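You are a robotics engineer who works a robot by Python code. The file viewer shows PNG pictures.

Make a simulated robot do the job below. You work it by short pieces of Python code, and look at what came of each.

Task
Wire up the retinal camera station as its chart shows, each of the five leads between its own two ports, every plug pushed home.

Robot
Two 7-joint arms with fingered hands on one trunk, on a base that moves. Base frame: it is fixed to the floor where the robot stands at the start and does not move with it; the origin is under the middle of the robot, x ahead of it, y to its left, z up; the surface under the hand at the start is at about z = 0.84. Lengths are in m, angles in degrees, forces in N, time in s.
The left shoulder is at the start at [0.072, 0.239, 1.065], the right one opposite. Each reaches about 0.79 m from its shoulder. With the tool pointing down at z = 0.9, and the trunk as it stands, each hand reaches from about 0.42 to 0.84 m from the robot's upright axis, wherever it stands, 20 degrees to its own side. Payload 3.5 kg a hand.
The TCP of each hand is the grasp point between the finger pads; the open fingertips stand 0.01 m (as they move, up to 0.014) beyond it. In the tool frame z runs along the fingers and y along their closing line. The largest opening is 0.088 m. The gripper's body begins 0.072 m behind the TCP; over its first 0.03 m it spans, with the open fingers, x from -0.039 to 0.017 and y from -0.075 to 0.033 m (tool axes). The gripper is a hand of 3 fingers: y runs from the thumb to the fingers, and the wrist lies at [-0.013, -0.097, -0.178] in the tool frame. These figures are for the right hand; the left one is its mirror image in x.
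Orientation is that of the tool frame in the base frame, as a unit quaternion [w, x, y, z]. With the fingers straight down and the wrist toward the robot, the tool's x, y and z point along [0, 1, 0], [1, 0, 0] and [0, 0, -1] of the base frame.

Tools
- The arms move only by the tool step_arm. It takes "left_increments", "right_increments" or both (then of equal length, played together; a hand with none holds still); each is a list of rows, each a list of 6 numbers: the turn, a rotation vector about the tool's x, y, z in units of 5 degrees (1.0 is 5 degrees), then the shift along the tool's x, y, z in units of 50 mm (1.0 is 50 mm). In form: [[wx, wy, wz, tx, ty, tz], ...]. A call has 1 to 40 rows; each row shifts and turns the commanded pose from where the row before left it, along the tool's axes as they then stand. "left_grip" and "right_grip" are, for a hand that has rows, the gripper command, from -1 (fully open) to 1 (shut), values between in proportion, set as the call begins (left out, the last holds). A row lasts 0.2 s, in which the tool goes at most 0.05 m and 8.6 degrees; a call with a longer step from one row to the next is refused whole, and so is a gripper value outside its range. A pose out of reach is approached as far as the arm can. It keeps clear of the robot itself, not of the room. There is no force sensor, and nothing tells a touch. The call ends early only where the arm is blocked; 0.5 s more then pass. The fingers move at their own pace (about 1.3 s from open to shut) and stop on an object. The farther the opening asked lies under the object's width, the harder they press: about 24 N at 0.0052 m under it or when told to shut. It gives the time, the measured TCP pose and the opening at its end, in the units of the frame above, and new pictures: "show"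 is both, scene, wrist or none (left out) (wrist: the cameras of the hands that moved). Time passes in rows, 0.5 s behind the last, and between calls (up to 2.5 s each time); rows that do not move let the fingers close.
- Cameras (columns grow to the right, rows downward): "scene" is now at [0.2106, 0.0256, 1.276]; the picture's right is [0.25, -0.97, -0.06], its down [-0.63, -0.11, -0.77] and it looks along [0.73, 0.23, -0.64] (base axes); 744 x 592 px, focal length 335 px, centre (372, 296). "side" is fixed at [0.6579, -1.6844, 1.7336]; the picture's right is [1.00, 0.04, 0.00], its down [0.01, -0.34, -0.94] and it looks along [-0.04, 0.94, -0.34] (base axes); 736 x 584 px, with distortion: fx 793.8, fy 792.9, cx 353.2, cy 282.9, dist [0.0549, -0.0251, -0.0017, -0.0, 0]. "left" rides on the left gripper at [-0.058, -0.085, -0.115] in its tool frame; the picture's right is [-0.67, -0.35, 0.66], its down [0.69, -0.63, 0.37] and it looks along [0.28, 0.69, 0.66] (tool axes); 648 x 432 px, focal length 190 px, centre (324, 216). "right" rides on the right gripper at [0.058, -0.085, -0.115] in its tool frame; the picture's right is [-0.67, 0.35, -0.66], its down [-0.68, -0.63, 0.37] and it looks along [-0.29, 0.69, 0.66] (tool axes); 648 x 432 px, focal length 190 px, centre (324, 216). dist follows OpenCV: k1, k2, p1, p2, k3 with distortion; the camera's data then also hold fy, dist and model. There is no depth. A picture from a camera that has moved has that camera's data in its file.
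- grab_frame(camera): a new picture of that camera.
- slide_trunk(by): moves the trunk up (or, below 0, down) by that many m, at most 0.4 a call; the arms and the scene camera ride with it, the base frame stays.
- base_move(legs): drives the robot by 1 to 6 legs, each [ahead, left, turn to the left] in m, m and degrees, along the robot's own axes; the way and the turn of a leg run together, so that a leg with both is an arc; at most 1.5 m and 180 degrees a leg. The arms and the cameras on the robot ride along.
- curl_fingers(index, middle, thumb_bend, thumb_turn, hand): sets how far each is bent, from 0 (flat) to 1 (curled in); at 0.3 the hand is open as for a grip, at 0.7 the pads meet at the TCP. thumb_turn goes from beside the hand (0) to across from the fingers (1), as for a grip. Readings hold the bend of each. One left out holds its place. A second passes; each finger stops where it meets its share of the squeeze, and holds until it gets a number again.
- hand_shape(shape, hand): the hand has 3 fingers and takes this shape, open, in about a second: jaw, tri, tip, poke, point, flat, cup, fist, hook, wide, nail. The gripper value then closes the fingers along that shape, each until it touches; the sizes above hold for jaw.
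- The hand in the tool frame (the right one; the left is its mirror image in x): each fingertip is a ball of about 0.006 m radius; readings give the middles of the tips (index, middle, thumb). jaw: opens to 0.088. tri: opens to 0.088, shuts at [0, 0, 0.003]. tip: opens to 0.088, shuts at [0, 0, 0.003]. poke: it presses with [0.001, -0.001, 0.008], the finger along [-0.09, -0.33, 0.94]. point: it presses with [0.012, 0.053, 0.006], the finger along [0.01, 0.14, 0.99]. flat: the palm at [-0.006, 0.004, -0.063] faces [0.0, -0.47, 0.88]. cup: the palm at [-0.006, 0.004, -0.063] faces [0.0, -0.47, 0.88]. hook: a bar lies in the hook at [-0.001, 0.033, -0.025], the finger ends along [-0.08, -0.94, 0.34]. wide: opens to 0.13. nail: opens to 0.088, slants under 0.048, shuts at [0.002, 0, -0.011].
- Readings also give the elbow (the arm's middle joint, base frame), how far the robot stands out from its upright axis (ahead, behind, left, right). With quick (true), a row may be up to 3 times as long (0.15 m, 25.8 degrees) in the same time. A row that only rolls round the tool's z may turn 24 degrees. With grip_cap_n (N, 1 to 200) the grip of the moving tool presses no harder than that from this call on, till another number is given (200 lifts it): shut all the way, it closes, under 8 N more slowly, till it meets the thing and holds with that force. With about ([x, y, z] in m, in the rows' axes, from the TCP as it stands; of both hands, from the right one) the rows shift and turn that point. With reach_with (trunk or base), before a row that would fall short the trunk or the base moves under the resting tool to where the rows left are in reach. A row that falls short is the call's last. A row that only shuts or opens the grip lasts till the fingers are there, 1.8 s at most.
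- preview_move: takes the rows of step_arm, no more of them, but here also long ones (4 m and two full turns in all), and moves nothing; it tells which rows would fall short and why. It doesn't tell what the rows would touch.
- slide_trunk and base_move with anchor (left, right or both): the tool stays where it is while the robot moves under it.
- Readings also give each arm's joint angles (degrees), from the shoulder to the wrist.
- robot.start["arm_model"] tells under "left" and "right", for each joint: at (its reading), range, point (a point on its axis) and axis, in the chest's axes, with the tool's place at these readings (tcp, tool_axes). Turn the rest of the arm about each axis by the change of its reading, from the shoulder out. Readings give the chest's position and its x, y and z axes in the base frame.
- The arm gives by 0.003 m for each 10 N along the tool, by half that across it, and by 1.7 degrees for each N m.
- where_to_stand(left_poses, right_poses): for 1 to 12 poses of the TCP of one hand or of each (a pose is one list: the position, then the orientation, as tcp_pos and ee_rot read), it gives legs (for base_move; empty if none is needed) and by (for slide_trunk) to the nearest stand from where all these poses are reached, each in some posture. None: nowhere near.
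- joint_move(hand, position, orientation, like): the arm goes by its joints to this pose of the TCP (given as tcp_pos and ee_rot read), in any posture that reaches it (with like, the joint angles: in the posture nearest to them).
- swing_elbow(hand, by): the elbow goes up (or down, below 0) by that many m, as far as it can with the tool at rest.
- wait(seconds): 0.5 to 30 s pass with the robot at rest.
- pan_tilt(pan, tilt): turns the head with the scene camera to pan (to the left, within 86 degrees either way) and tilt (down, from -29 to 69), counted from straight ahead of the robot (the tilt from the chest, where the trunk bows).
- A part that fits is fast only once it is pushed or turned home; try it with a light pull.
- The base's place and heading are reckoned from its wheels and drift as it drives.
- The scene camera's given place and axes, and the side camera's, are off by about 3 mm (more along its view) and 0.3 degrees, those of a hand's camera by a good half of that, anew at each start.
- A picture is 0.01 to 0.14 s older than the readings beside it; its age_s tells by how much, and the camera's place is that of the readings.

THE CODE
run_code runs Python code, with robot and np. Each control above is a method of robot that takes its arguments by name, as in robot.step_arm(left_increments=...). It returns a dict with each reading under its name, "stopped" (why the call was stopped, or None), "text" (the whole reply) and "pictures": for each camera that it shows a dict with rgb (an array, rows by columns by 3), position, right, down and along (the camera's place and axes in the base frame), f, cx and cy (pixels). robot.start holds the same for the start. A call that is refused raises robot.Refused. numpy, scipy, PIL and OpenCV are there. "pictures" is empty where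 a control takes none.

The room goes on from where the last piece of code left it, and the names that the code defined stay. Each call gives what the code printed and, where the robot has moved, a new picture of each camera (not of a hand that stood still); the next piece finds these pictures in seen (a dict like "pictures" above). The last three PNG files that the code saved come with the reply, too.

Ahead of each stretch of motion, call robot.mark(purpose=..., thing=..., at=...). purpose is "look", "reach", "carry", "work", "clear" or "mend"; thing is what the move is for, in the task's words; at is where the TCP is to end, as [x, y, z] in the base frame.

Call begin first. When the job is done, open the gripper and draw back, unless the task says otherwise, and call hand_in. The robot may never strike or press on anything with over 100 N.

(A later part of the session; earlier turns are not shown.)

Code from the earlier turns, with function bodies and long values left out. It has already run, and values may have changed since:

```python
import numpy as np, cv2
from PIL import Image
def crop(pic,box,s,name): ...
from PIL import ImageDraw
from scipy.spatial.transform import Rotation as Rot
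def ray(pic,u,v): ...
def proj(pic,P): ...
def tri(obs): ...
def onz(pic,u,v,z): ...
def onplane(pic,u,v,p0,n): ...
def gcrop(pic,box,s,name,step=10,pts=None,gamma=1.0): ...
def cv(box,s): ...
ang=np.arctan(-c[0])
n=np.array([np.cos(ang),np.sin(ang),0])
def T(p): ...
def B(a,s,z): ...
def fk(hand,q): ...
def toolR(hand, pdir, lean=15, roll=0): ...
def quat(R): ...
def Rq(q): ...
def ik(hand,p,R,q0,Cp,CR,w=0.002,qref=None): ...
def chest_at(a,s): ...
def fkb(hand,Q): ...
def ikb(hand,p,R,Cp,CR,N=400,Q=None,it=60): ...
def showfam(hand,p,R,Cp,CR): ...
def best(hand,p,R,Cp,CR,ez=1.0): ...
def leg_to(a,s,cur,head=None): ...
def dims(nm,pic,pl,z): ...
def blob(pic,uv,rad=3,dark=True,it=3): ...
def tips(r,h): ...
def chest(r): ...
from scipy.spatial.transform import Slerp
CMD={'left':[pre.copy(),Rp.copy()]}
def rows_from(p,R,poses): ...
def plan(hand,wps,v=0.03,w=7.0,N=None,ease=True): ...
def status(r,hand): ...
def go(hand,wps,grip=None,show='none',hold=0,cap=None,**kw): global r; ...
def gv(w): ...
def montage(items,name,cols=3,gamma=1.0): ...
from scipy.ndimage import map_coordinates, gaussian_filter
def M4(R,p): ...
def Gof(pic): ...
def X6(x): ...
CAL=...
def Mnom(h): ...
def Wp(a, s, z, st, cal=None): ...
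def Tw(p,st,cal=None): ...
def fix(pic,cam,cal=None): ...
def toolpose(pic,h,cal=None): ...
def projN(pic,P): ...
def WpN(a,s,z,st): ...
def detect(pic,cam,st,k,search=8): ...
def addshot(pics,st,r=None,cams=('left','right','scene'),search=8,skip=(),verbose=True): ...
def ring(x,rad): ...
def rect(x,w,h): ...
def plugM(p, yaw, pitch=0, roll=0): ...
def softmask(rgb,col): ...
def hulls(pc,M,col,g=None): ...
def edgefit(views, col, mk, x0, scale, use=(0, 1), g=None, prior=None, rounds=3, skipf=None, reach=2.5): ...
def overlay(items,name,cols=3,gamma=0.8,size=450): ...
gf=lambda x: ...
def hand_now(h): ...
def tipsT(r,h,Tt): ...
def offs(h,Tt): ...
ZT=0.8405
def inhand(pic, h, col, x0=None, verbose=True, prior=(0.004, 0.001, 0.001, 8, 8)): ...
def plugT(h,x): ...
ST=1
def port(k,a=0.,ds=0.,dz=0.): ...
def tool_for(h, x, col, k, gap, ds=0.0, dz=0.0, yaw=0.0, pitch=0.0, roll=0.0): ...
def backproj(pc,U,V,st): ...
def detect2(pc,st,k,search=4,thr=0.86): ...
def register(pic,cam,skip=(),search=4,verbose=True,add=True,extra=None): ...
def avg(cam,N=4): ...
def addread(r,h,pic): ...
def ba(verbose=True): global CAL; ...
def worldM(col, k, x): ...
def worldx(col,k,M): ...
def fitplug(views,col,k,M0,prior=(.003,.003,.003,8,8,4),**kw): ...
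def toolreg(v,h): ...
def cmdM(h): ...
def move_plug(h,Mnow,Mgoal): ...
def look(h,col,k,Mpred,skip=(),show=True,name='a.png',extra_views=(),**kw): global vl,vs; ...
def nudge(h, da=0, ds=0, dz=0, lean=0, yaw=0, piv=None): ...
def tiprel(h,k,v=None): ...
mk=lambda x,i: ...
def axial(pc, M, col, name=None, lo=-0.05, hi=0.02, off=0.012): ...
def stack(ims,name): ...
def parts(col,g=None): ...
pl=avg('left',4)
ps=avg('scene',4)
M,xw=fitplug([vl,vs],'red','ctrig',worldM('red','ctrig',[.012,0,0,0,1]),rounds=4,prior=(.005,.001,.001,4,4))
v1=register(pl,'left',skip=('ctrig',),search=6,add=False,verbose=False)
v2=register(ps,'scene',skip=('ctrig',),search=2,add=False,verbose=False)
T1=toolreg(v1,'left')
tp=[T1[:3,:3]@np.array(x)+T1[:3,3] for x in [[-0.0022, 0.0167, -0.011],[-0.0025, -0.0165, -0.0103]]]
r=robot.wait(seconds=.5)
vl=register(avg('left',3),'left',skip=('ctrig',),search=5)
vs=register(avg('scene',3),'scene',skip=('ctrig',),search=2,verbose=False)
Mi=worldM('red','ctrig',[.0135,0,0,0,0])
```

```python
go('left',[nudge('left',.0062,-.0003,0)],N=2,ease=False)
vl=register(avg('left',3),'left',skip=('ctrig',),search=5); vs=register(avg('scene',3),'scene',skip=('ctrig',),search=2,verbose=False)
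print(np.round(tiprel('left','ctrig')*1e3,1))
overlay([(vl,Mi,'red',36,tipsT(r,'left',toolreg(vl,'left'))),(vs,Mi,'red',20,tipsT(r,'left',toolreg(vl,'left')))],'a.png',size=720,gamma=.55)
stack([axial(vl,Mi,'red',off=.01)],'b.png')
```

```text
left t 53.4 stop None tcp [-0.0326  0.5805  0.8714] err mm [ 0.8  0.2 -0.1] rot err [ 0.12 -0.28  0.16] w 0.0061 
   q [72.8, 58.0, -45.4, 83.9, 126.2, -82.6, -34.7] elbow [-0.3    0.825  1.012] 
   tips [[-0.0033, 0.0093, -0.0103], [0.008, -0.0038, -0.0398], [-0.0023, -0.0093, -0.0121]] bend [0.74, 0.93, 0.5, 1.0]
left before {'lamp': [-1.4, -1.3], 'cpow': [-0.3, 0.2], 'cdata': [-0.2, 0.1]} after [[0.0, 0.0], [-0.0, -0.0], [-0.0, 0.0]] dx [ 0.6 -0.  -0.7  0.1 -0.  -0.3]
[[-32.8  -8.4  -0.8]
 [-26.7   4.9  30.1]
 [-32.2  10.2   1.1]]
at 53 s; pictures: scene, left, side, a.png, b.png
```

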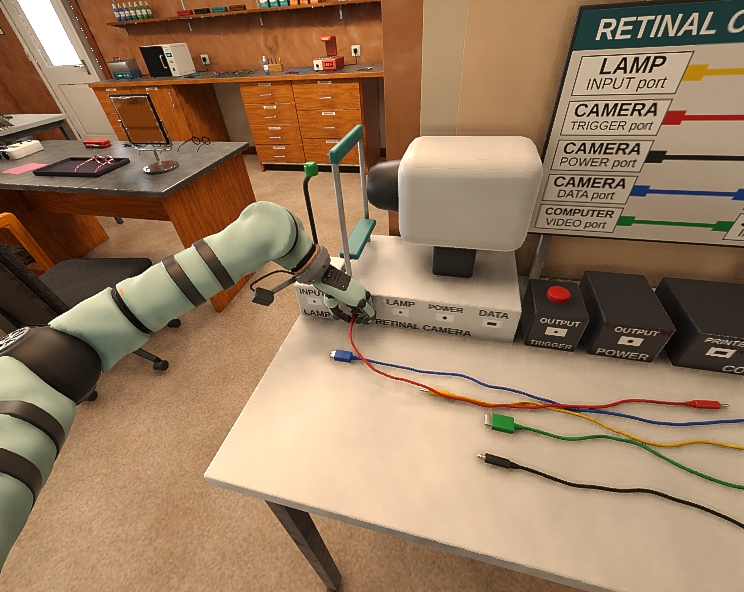

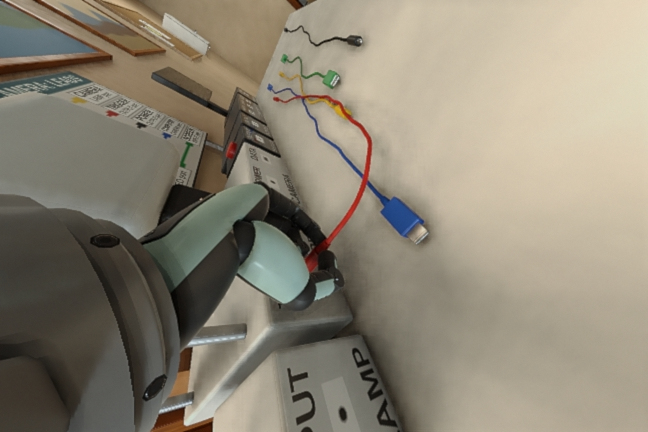

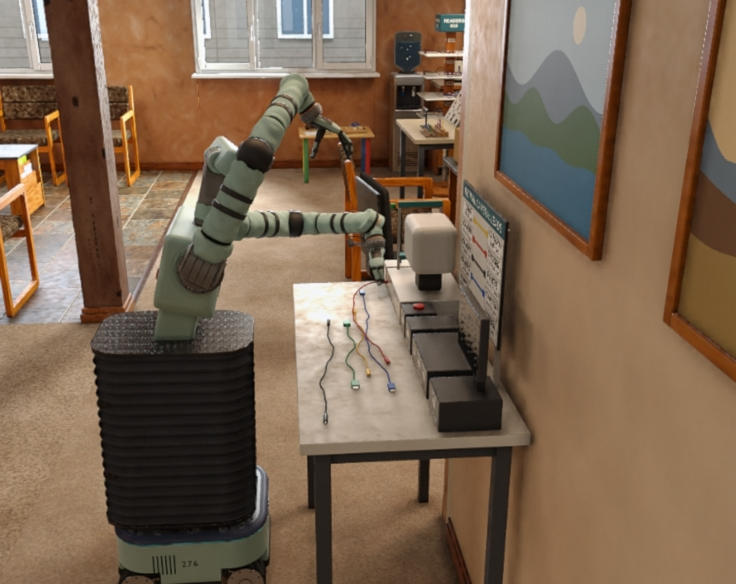

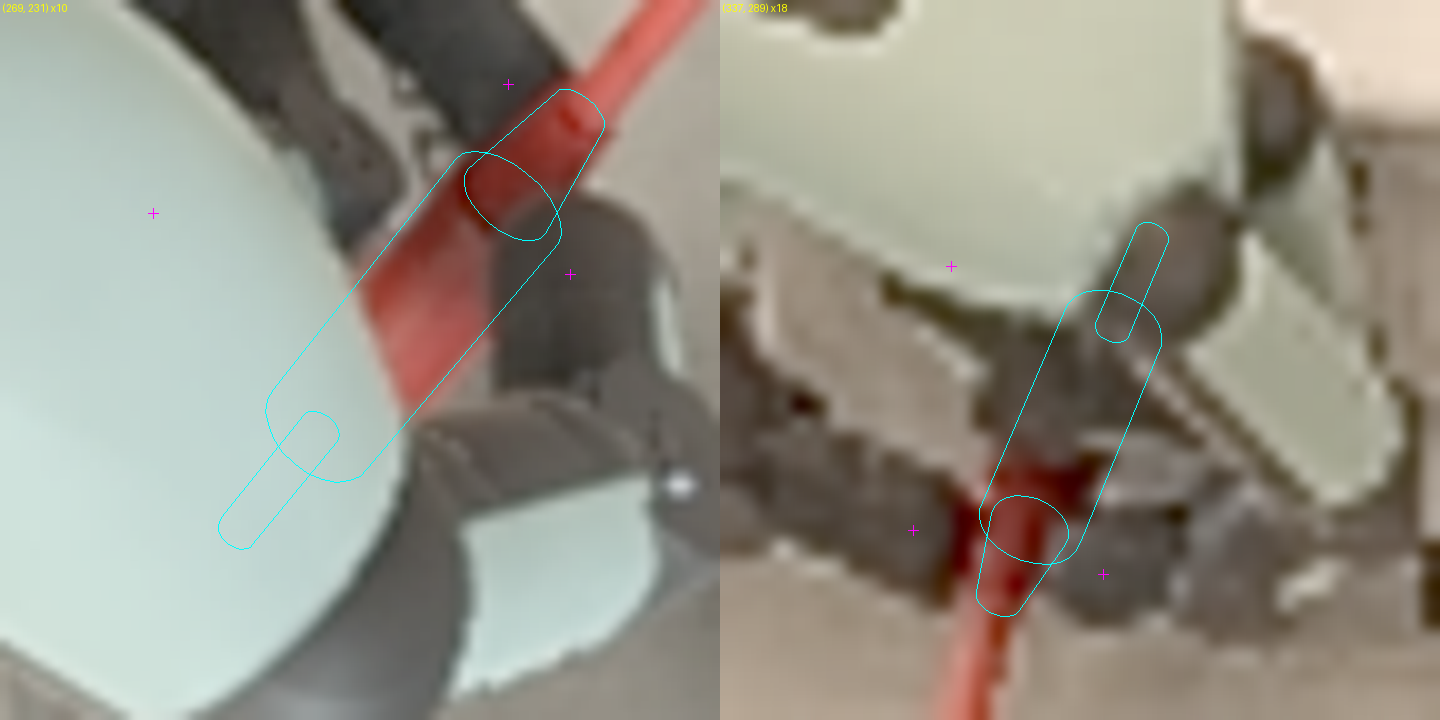

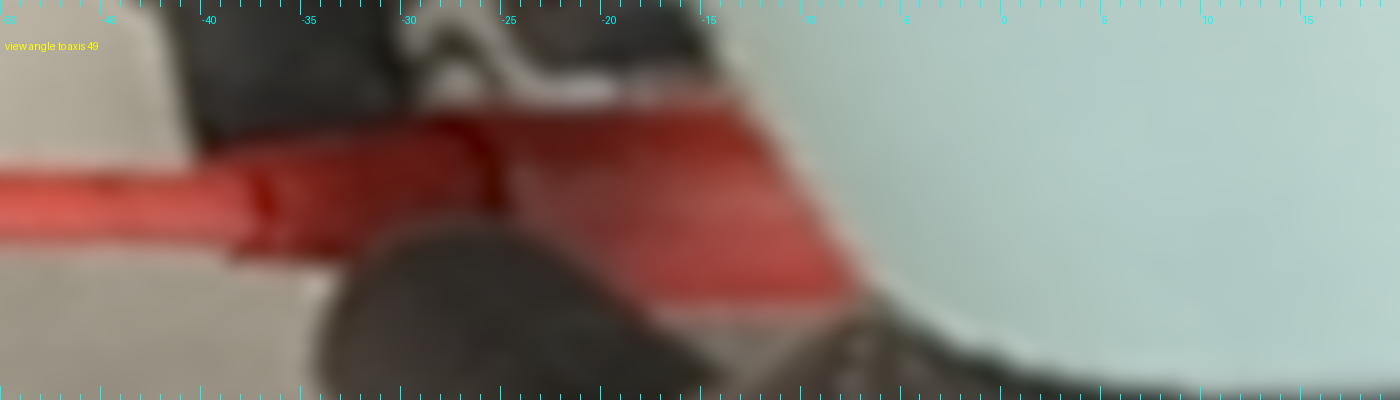

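```python
go('left',[nudge('left',.0035,-.0003,-.0003)],N=1,ease=False)
vl=register(avg('left',3),'left',skip=('ctrig',),search=5); vs=register(avg('scene',3),'scene',skip=('ctrig',),search=2,verbose=False)
print(np.round(tiprel('left','ctrig')*1e3,1))
overlay([(vl,Mi,'red',36,tipsT(r,'left',toolreg(vl,'left'))),(vs,Mi,'red',20,tipsT(r,'left',toolreg(vl,'left')))],'a.png',size=720,gamma=.55)
stack([axial(vl,Mi,'red',off=.01)],'b.png')
```

```text
left t 54.0 stop None tcp [-0.0305  0.5795  0.8708] err mm [-0.6 -0.6 -0.4] rot err [ 0.11 -0.16  0.16] w 0.0061 
   q [73.2, 57.4, -45.5, 82.8, 126.3, -82.9, -35.0] elbow [-0.295  0.824  1.014] 
   tips [[-0.0033, 0.0093, -0.0103], [0.008, -0.0038, -0.0398], [-0.0034, -0.0095, -0.0122]] bend [0.74, 0.93, 0.5, 1.0]
left before {'lamp': [0.9, 2.4], 'cpow': [0.6, 1.2], 'cdata': [0.5, 1.1]} after [[0.0, -0.0], [-0.0, -0.0], [-0.0, -0.1]] dx [-0.4 -1.1 -0.2  1.5 -0.9  0. ]
[[-30.7  -9.4  -0.6]
 [-24.6   3.9  30.4]
 [-31.2   9.4   1.2]]
at 54 s; pictures: scene, side, a.png, b.png
```

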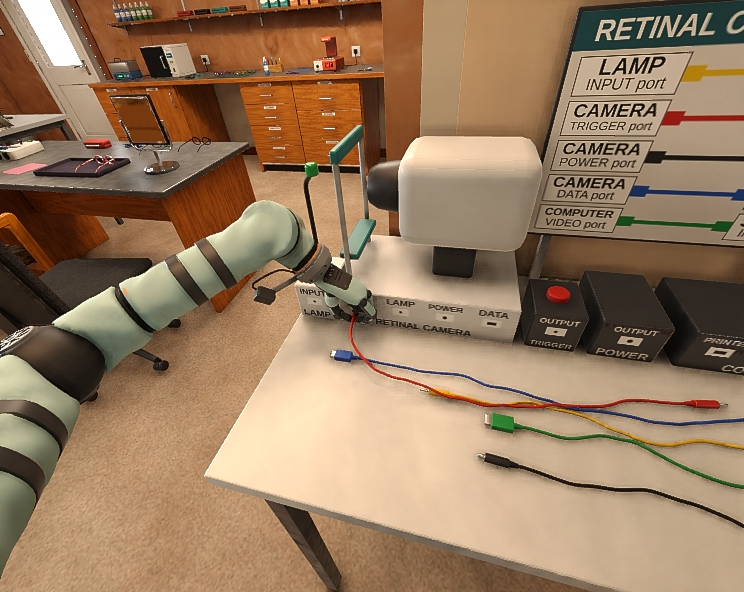

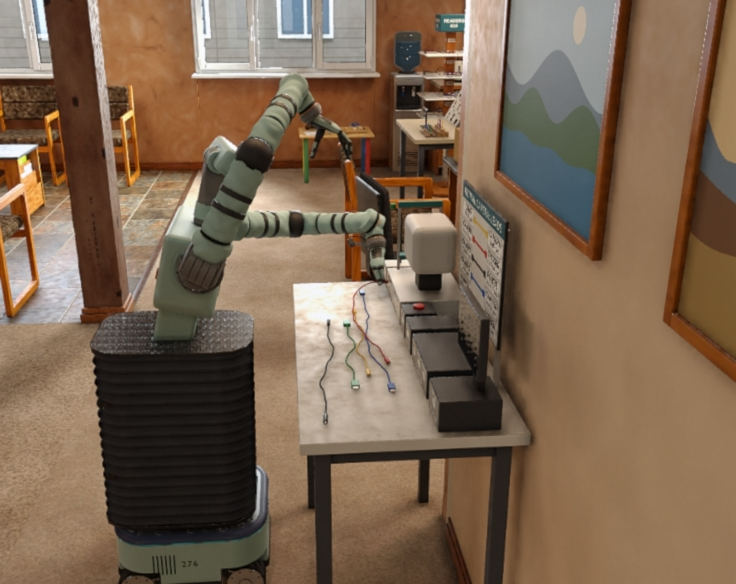

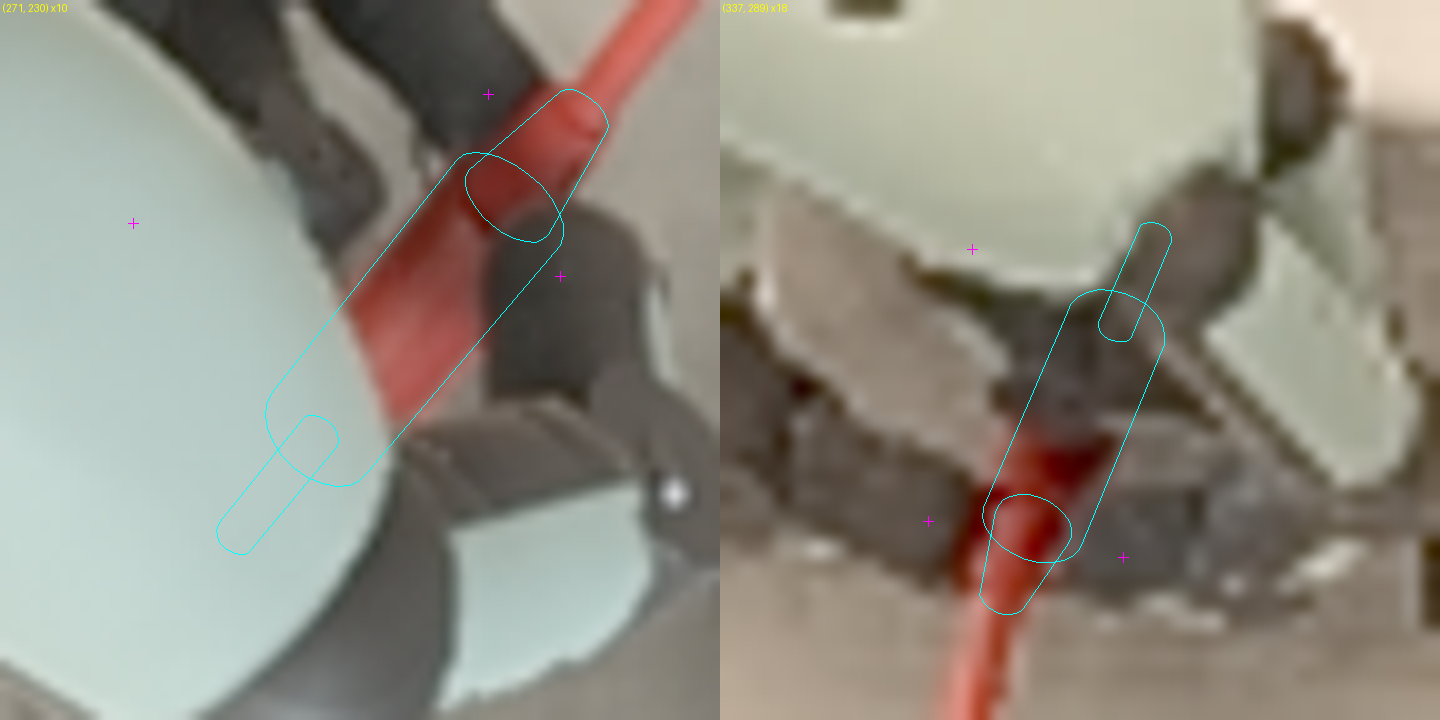

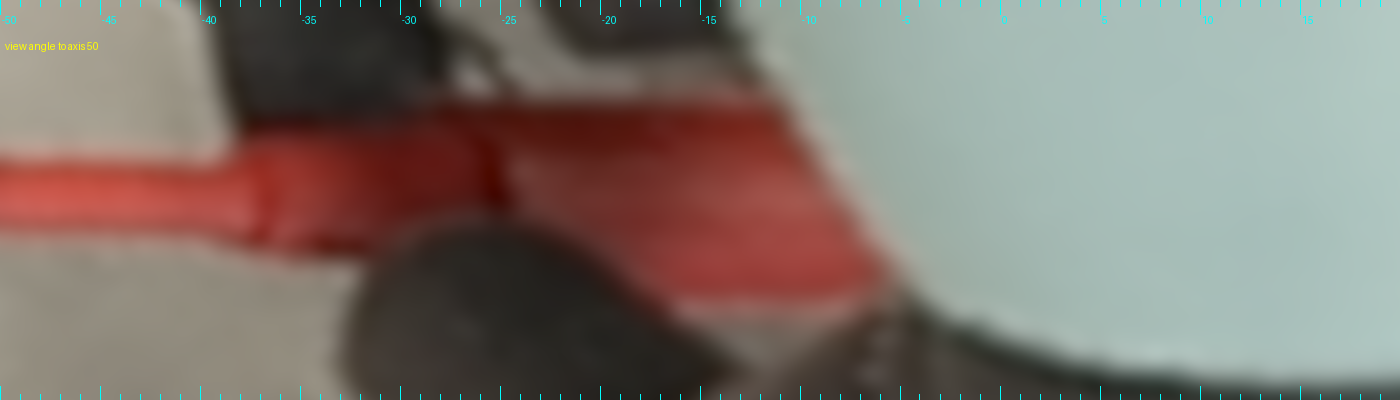

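```python
robot.mark(purpose='work',thing='red lead, left plug: light pull',at=(CMD['left'][0]+.001*n).tolist())
rows,poses=plan('left',[nudge('left',.005,0,.001)],N=1)
r=robot.step_arm(left_increments=[[0.]*6]*2+rows,left_grip=gv(.016),grip_cap_n=5); CMD['left']=list(poses[-1]); status(r,'left')
v0=register(avg('left',3),'left',skip=('ctrig',),search=5)
go('left',None,grip=1,cap=5,hold=1)
v1=register(avg('left',3),'left',skip=('ctrig',),search=5)
go('left',[nudge('left',-.0045)],N=2,ease=False)
vl=register(avg('left',3),'left',skip=('ctrig',),search=5); print(np.round(tiprel('left','ctrig')*1e3,1))
stack([axial(v,Mi,'red',off=.01) for v in (v0,v1,vl)],'b.png')
```

```text
left t 55.5 stop None tcp [-0.0234  0.5795  0.872 ] err mm [ 1.4 -0.6 -0.2] rot err [ 0.11 -0.16  0.16] w 0.0168 
   q [74.0, 56.6, -45.5, 81.0, 126.6, -83.6, -35.5] elbow [-0.293  0.819  1.01 ] 
   tips [[-0.0016, 0.0139, -0.01], [0.008, -0.0038, -0.0398], [-0.0025, -0.0151, -0.0122]] bend [0.72, 0.93, 0.5, 1.0]
left before {'lamp': [-0.2, 0.4], 'cpow': [-0.1, -0.3], 'cdata': [-0.2, -0.4]} after [[0.0, -0.0], [-0.1, -0.0], [0.1, 0.1]] dx [ 0.1  0.1  0.4 -0.7  0.1 -0.4]
left t 56.6 stop None tcp [-0.0234  0.5815  0.8709] err mm [ 1.5  1.4 -1.3] rot err [ 0.12 -0.28  0.16] w 0.0083 
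   q [73.9, 56.6, -45.5, 80.9, 126.5, -83.5, -35.6] elbow [-0.293  0.819  1.01 ] 
   tips [[-0.0028, 0.009, -0.0112], [0.0082, -0.0026, -0.0429], [-0.0019, -0.0103, -0.0122]] bend [0.74, 0.95, 0.5, 1.0]
left before {'lamp': [1.2, 0.0], 'cpow': [0.6, 0.2], 'cdata': [0.5, 0.1]} after [[-0.0, 0.0], [-0.0, -0.0], [-0.0, 0.0]] dx [-0.6 -0.1 -0.1  0.2 -0.7 -0.1]
left t 57.5 stop None tcp [-0.0292  0.5808  0.8714] err mm [ 0.2  0.8 -0.8] rot err [ 0.12 -0.28  0.16] w 0.0065 
   q [73.4, 57.3, -45.4, 82.5, 126.3, -83.2, -35.0] elbow [-0.297  0.823  1.011] 
   tips [[-0.0028, 0.0075, -0.0103], [0.0078, -0.0025, -0.0472], [-0.0019, -0.0103, -0.0122]] bend [0.74, 0.99, 0.5, 1.0]
left before {'lamp': [-1.7, -1.6], 'cpow': [-0.8, -0.6], 'cdata': [-0.7, -0.5]} after [[0.0, 0.0], [0.0, 0.0], [0.0, 0.0]] dx [ 0.8  0.6 -0.  -0.7  1.1  0.1]
[[-26.4  -7.3  -0.1]
 [-22.3   2.9  38.1]
 [-26.   10.5   1.9]]
at 57 s; pictures: scene, left, side, b.png
```

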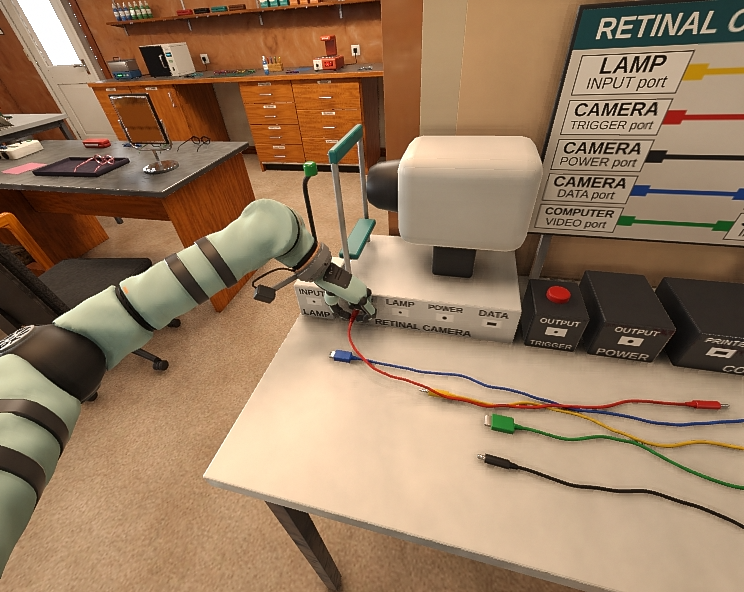

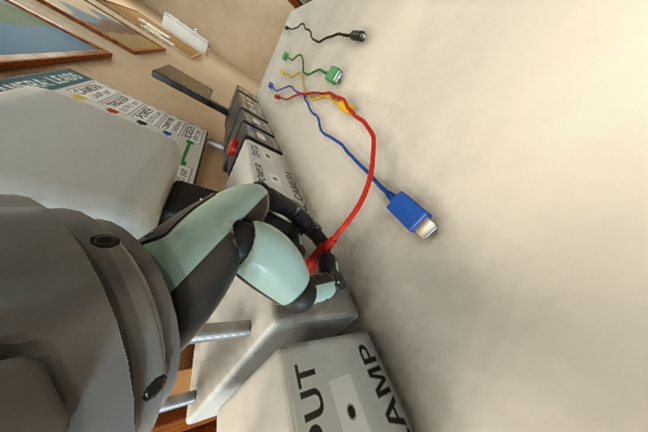

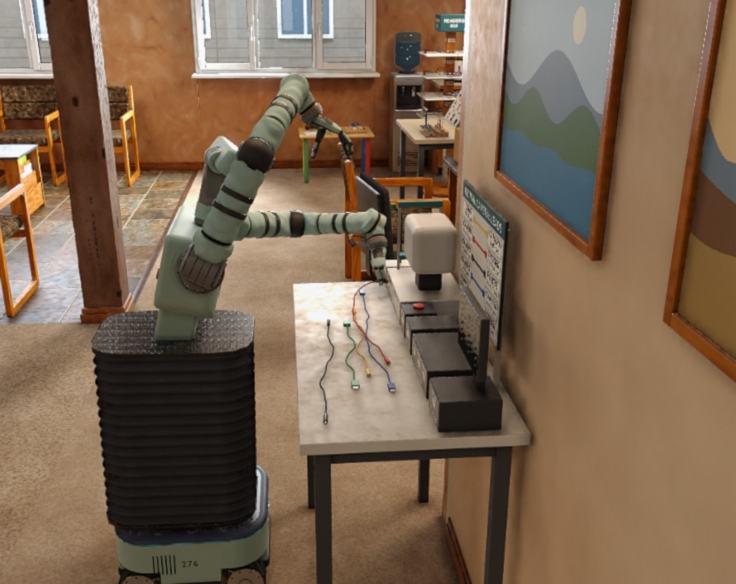

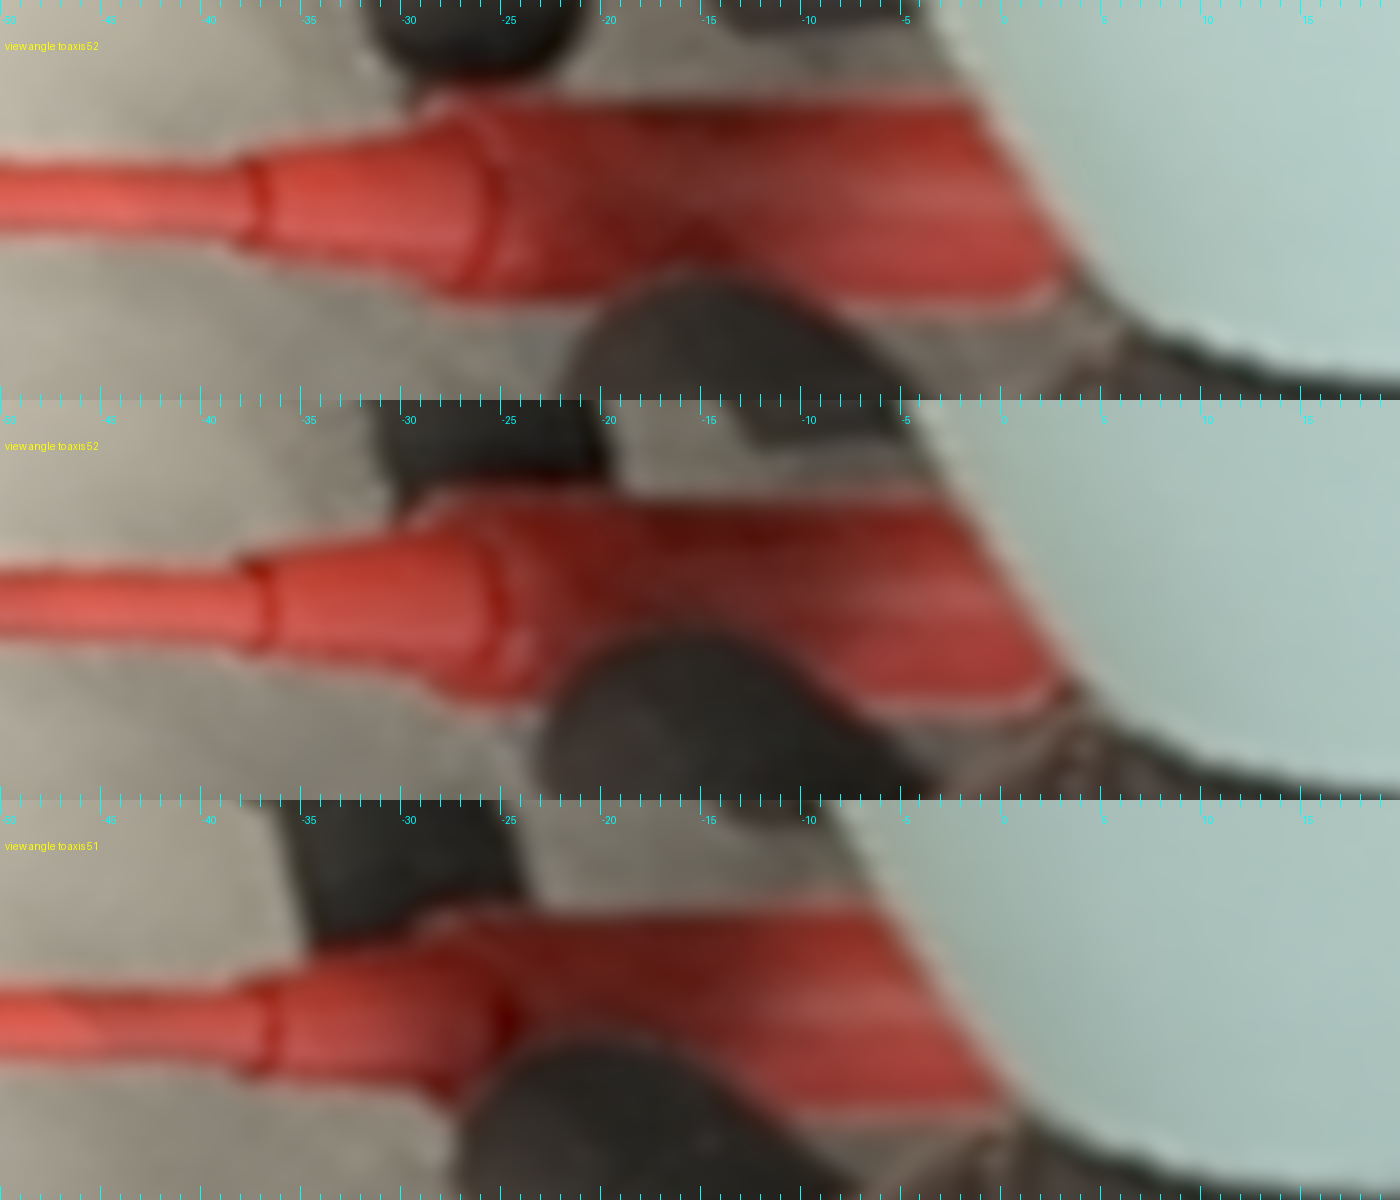

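```python
def topview(pc,name,z=None,ar=(-.31,.02),sr=(-.3,.72),res=.0007,gamma=.8,pts=()):
    z=ZT+.003 if z is None else z
    ss,aa=np.meshgrid(np.arange(sr[1],sr[0],-res),np.arange(ar[1],ar[0],-res))
    uv,dep=projN(pc,WpN(aa,ss,z+0*aa,ST)); uv[dep<0]=-9
    a=np.stack([map_coordinates(pc['rgb'][...,c].astype(float),[uv[...,1],uv[...,0]],order=3,cval=0) for c in range(3)],-1).clip(0,255)
    im=Image.fromarray((255*(a/255)**gamma).astype(np.uint8)); d=ImageDraw.Draw(im)
    for s in np.arange(np.ceil(sr[0]*20)/20,sr[1],.05):
        x=(sr[1]-s)/res; d.line([x,0,x,10],fill=(0,0,255)); d.text((x+2,10),'%.2f'%s,fill=(0,0,255))
        for a_ in np.arange(np.ceil(ar[0]*20)/20,ar[1],.05):
            y=(ar[1]-a_)/res; d.line([x-2,y,x+2,y],fill=(0,120,120)); d.line([x,y-2,x,y+2],fill=(0,120,120))
    for a_ in np.arange(np.ceil(ar[0]*20)/20,ar[1],.05): d.text((2,(ar[1]-a_)/res-5),'%.2f'%a_,fill=(0,0,255))
    for a_,s in pts: x=(sr[1]-s)/res;y=(ar[1]-a_)/res; d.ellipse([x-3,y-3,x+3,y+3],outline=(255,0,255))
    if name: im.save(name)
    return im
vs=register(avg('scene',4),'scene',skip=('ctrig',),search=2,verbose=False)
topview(vs,'a.png',sr=(0,.7),res=.0005)
gcrop(vl,(260,60,460,270),6,'b.png',gamma=.8)
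```

```text
at 57 s; pictures: a.png, b.png
```

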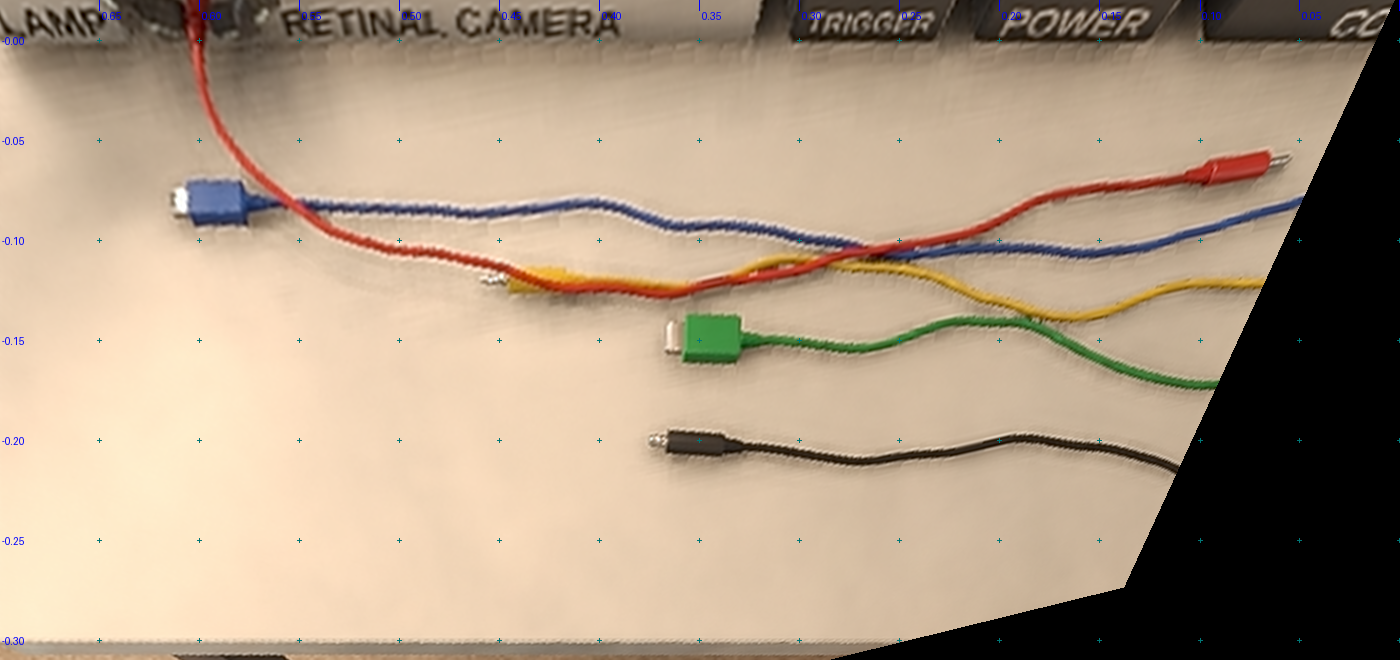

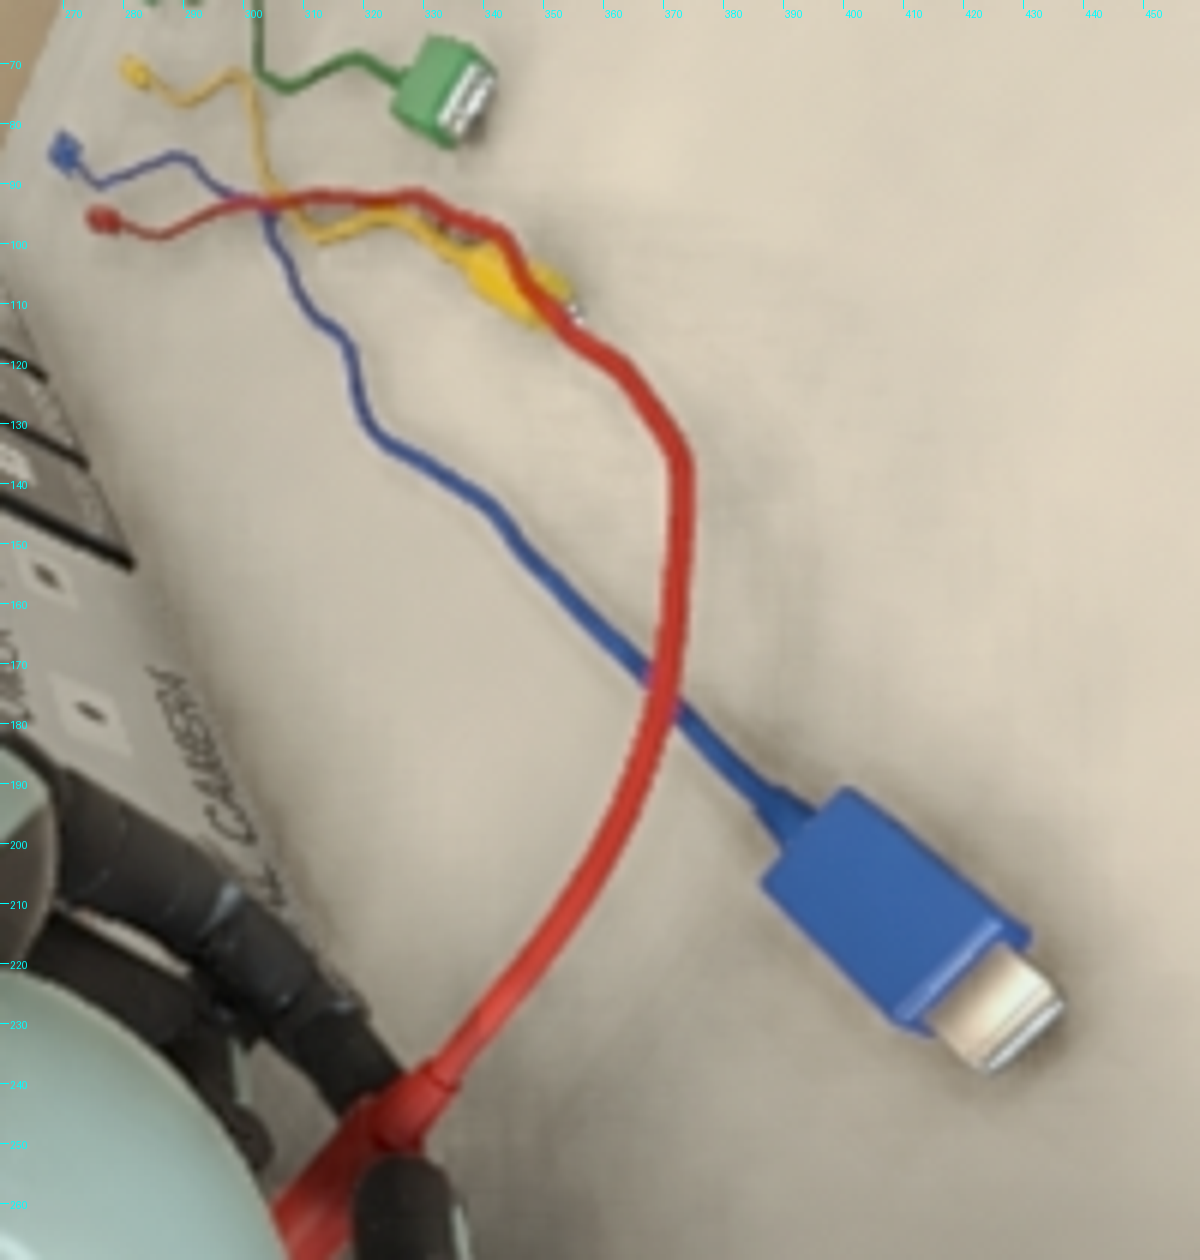

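```python
def WR(h,yaw,lean=8,roll=0):   # tool orientation for a plug that points `yaw` degrees left of the port axis
    a=ang+CAL['st'][ST][2]+np.radians(yaw); return toolR(h,[np.cos(a),np.sin(a),0],lean,roll)
def WP(a,s,z): return Wp(a,s,z,ST)
robot.mark(purpose='clear',thing='red lead, left plug',at=WP(-.105,.60,.925).tolist())
p0,R0=CMD['left']; Rg=WR('left',90,5)
rows,poses=plan('left',[(p0+[0,0,.022]-.008*n,R0),(WP(-.075,.595,.92),Slerp([0,1],Rot.from_matrix([R0,Rg]))(.3).as_matrix()),(WP(-.105,.60,.925),Rg)],v=.025,w=8)
r=robot.step_arm(left_increments=[[0.]*6]*2+rows,left_grip=gv(.026)); CMD['left']=list(poses[-1]); status(r,'left')
C1,R1=chest(r)
pre=WP(-.115,.09,.97); Rp=WR('right',-82,6)
for ez in (1.05,1.11):
    q,el,mg=best('right',pre,Rp,C1,R1,ez=ez); print(q,el,mg)
    q0=np.array(r['right_joint angles'])
    for u in np.linspace(0,1,11):
        p,R,pt,_=fk('right',q0+(q-q0)*u)
        print(round(u,1),np.round(T(C1+R1@p),3),'wrist',np.round(T(C1+R1@pt[5]),3),'elbow',np.round(T(C1+R1@pt[3]),3),'z',np.round(R1@R[:,2],2))
```

```text
left t 61.8 stop None tcp [-0.1105  0.5959  0.925 ] err mm [ 0.5 -0.2  0. ] rot err [-0.17  0.02  0.09] w 0.0257 
   q [87.6, 72.7, -61.7, 125.5, 91.2, -102.3, 104.3] elbow [-0.324  0.857  1.096] 
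   tips [[-0.0018, 0.0187, -0.0099], [0.0079, -0.0039, -0.0412], [-0.0014, -0.0201, -0.0114]] bend [0.69, 0.93, 0.5, 1.0]
[  52   82  -15  121  101 -102   69] [-0.406 -0.114  1.05 ] 22
0.0 [-0.194  0.444  1.313] wrist [-0.291  0.43   1.49 ] elbow [-0.394  0.197  1.36 ] z [ 0. -0. -1.]
0.1 [-0.187  0.496  1.278] wrist [-0.237  0.402  1.451] elbow [-0.347  0.166  1.33 ] z [-0.3   0.37 -0.88]
0.2 [-0.192  0.532  1.29 ] wrist [-0.194  0.368  1.41 ] elbow [-0.309  0.133  1.293] z [-0.56  0.69 -0.46]
0.3 [-0.177  0.529  1.338] wrist [-0.162  0.329  1.369] elbow [-0.284  0.097  1.251] z [-0.55  0.82  0.16]
0.4 [-0.124  0.481  1.382] wrist [-0.142  0.286  1.328] elbow [-0.271  0.06   1.206] z [-0.18  0.72  0.68]
0.5 [-0.048  0.4    1.383] wrist [-0.131  0.241  1.289] elbow [-0.272  0.024  1.163] z [0.4  0.46 0.79]
0.6 [0.017 0.31  1.329] wrist [-0.132  0.197  1.252] elbow [-0.284 -0.011  1.124] z [0.86 0.2  0.47]
0.7 [0.046 0.23  1.235] wrist [-0.143  0.156  1.219] elbow [-0.306 -0.043  1.091] z [ 1.    0.02 -0.08]
0.8 [0.026 0.168 1.129] wrist [-0.161  0.121  1.19 ] elbow [-0.336 -0.072  1.068] z [ 0.81 -0.05 -0.59]
0.9 [-0.034  0.122  1.036] wrist [-0.186  0.094  1.168] elbow [-0.37  -0.095  1.054] z [ 0.43 -0.08 -0.9 ]
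1.0 [-0.119  0.084  0.972] wrist [-0.215  0.077  1.15 ] elbow [-0.406 -0.114  1.051] z [ 0.03 -0.1  -0.99]
[ 66  93 -36 122  99 -85  67] [-0.423 -0.117  1.11 ] 21
0.0 [-0.194  0.444  1.313] wrist [-0.291  0.43   1.49 ] elbow [-0.394  0.197  1.36 ] z [ 0. -0. -1.]
0.1 [-0.183  0.482  1.281] wrist [-0.237  0.395  1.456] elbow [-0.353  0.161  1.334] z [-0.28  0.36 -0.89]
0.2 [-0.184  0.51   1.288] wrist [-0.195  0.355  1.418] elbow [-0.32   0.124  1.303] z [-0.52  0.69 -0.51]
0.3 [-0.168  0.508  1.325] wrist [-0.163  0.312  1.378] elbow [-0.299  0.085  1.266] z [-0.51  0.86  0.06]
0.4 [-0.123  0.469  1.362] wrist [-0.143  0.268  1.337] elbow [-0.29   0.046  1.228] z [-0.18  0.81  0.56]
0.5 [-0.058  0.399  1.367] wrist [-0.134  0.225  1.297] elbow [-0.292  0.009  1.192] z [0.35 0.59 0.73]
0.6 [0.003 0.317 1.324] wrist [-0.136  0.184  1.259] elbow [-0.305 -0.026  1.159] z [0.81 0.32 0.49]
0.7 [0.034 0.238 1.241] wrist [-0.146  0.147  1.225] elbow [-0.328 -0.056  1.134] z [ 0.99  0.1  -0.02]
0.8 [0.022 0.174 1.14 ] wrist [-0.165  0.116  1.196] elbow [-0.356 -0.082  1.116] z [ 0.85 -0.02 -0.53]
0.9 [-0.033  0.126  1.045] wrist [-0.188  0.094  1.171] elbow [-0.388 -0.103  1.108] z [ 0.47 -0.07 -0.88]
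1.0 [-0.116  0.089  0.973] wrist [-0.215  0.079  1.15 ] elbow [-0.421 -0.117  1.11 ] z [ 0.04 -0.09 -1.  ]
at 62 s; pictures: scene, left, side
```

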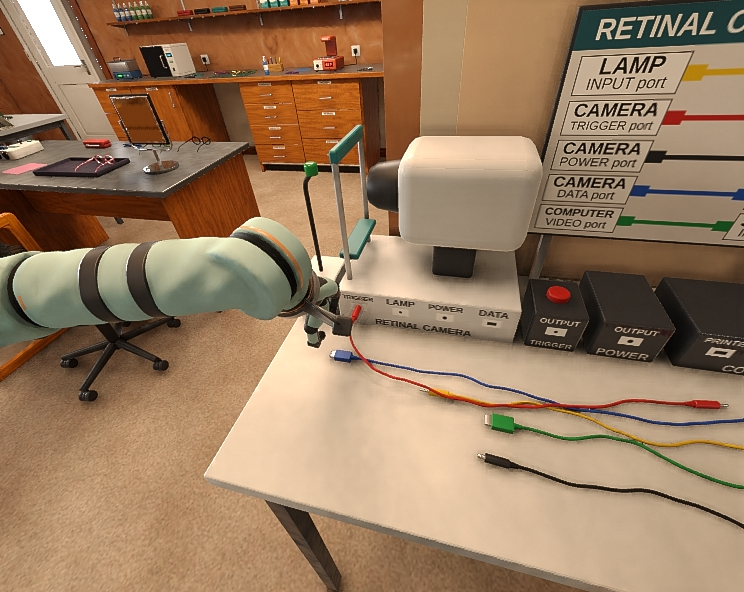

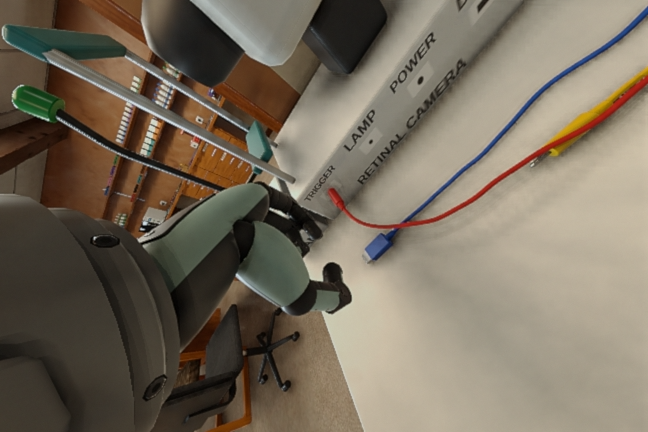

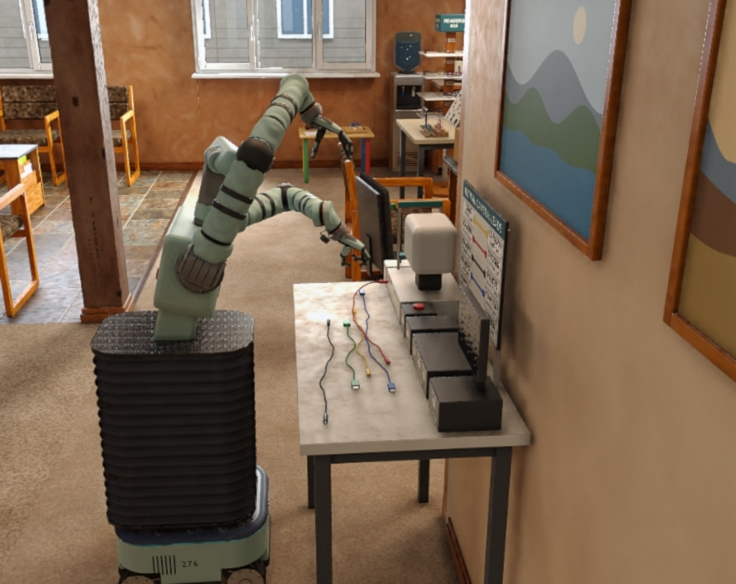

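```python
pl=avg('left',4); addread(r,'left',pl); vl=register(pl,'left',skip=('ctrig',),search=5); vs=register(avg('scene',4),'scene',skip=('ctrig',),search=2,verbose=False)
M,xw=fitplug([vl,vs],'red','ctrig',Mi,rounds=4,prior=(.005,.001,.001,4,4))
Mh=worldM('red','ctrig',[.014,0,0,0,1]); stack([axial(vl,Mh,'red',off=.012),axial(vs,Mh,'red',off=.012)],'a.png')
VBLUE=[vl,vs]
robot.mark(purpose='reach',thing='red lead, right plug',at=WP(-.063,.088,.838).tolist())
q,el,mg=best('right',pre,Rp,C1,R1,ez=1.06)
r=robot.joint_move(hand='right',position=pre.tolist(),orientation=quat(Rp),like=[float(x) for x in q]); CMD['right']=[pre.copy(),Rp.copy()]; status(r,'right')
```

```text
left before {'clamp': [-1.4, 0.6], 'cpow': [-2.5, 1.2]} after [[-0.2, 0.0], [0.2, -0.0]] dx [ 1.1  0.1 -1.4  0.8  1.3  1.3]
edges [38, 24] med 0.1 x [ 8.5000e-03  0.0000e+00  1.6000e-03  9.1660e-01 -2.3376e+00] sd [2.0000e-03 6.0000e-04 1.5000e-03 8.3850e-01 2.2819e+00]
   tip mm [8.5 0.  1.6] yaw,pitch,roll [ 0.9 -2.3]
right t 66.8 stop None tcp [-0.1176  0.0863  0.9695] err mm [ 1.5  0.2 -0.5] rot err [-0.16 -0.08 -0.14] w 0.0879 
   q [53.2, 85.5, -19.3, 122.0, 99.6, -96.2, 68.2] elbow [-0.414 -0.116  1.075] 
   tips [[0.0052, 0.0492, 0.0016], [-0.0094, 0.0498, 0.0028], [-0.0007, -0.0501, 0.0009]] bend [0.3, 0.3, 0.3, 0.97]
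at 67 s; pictures: scene, right, side, a.png
```

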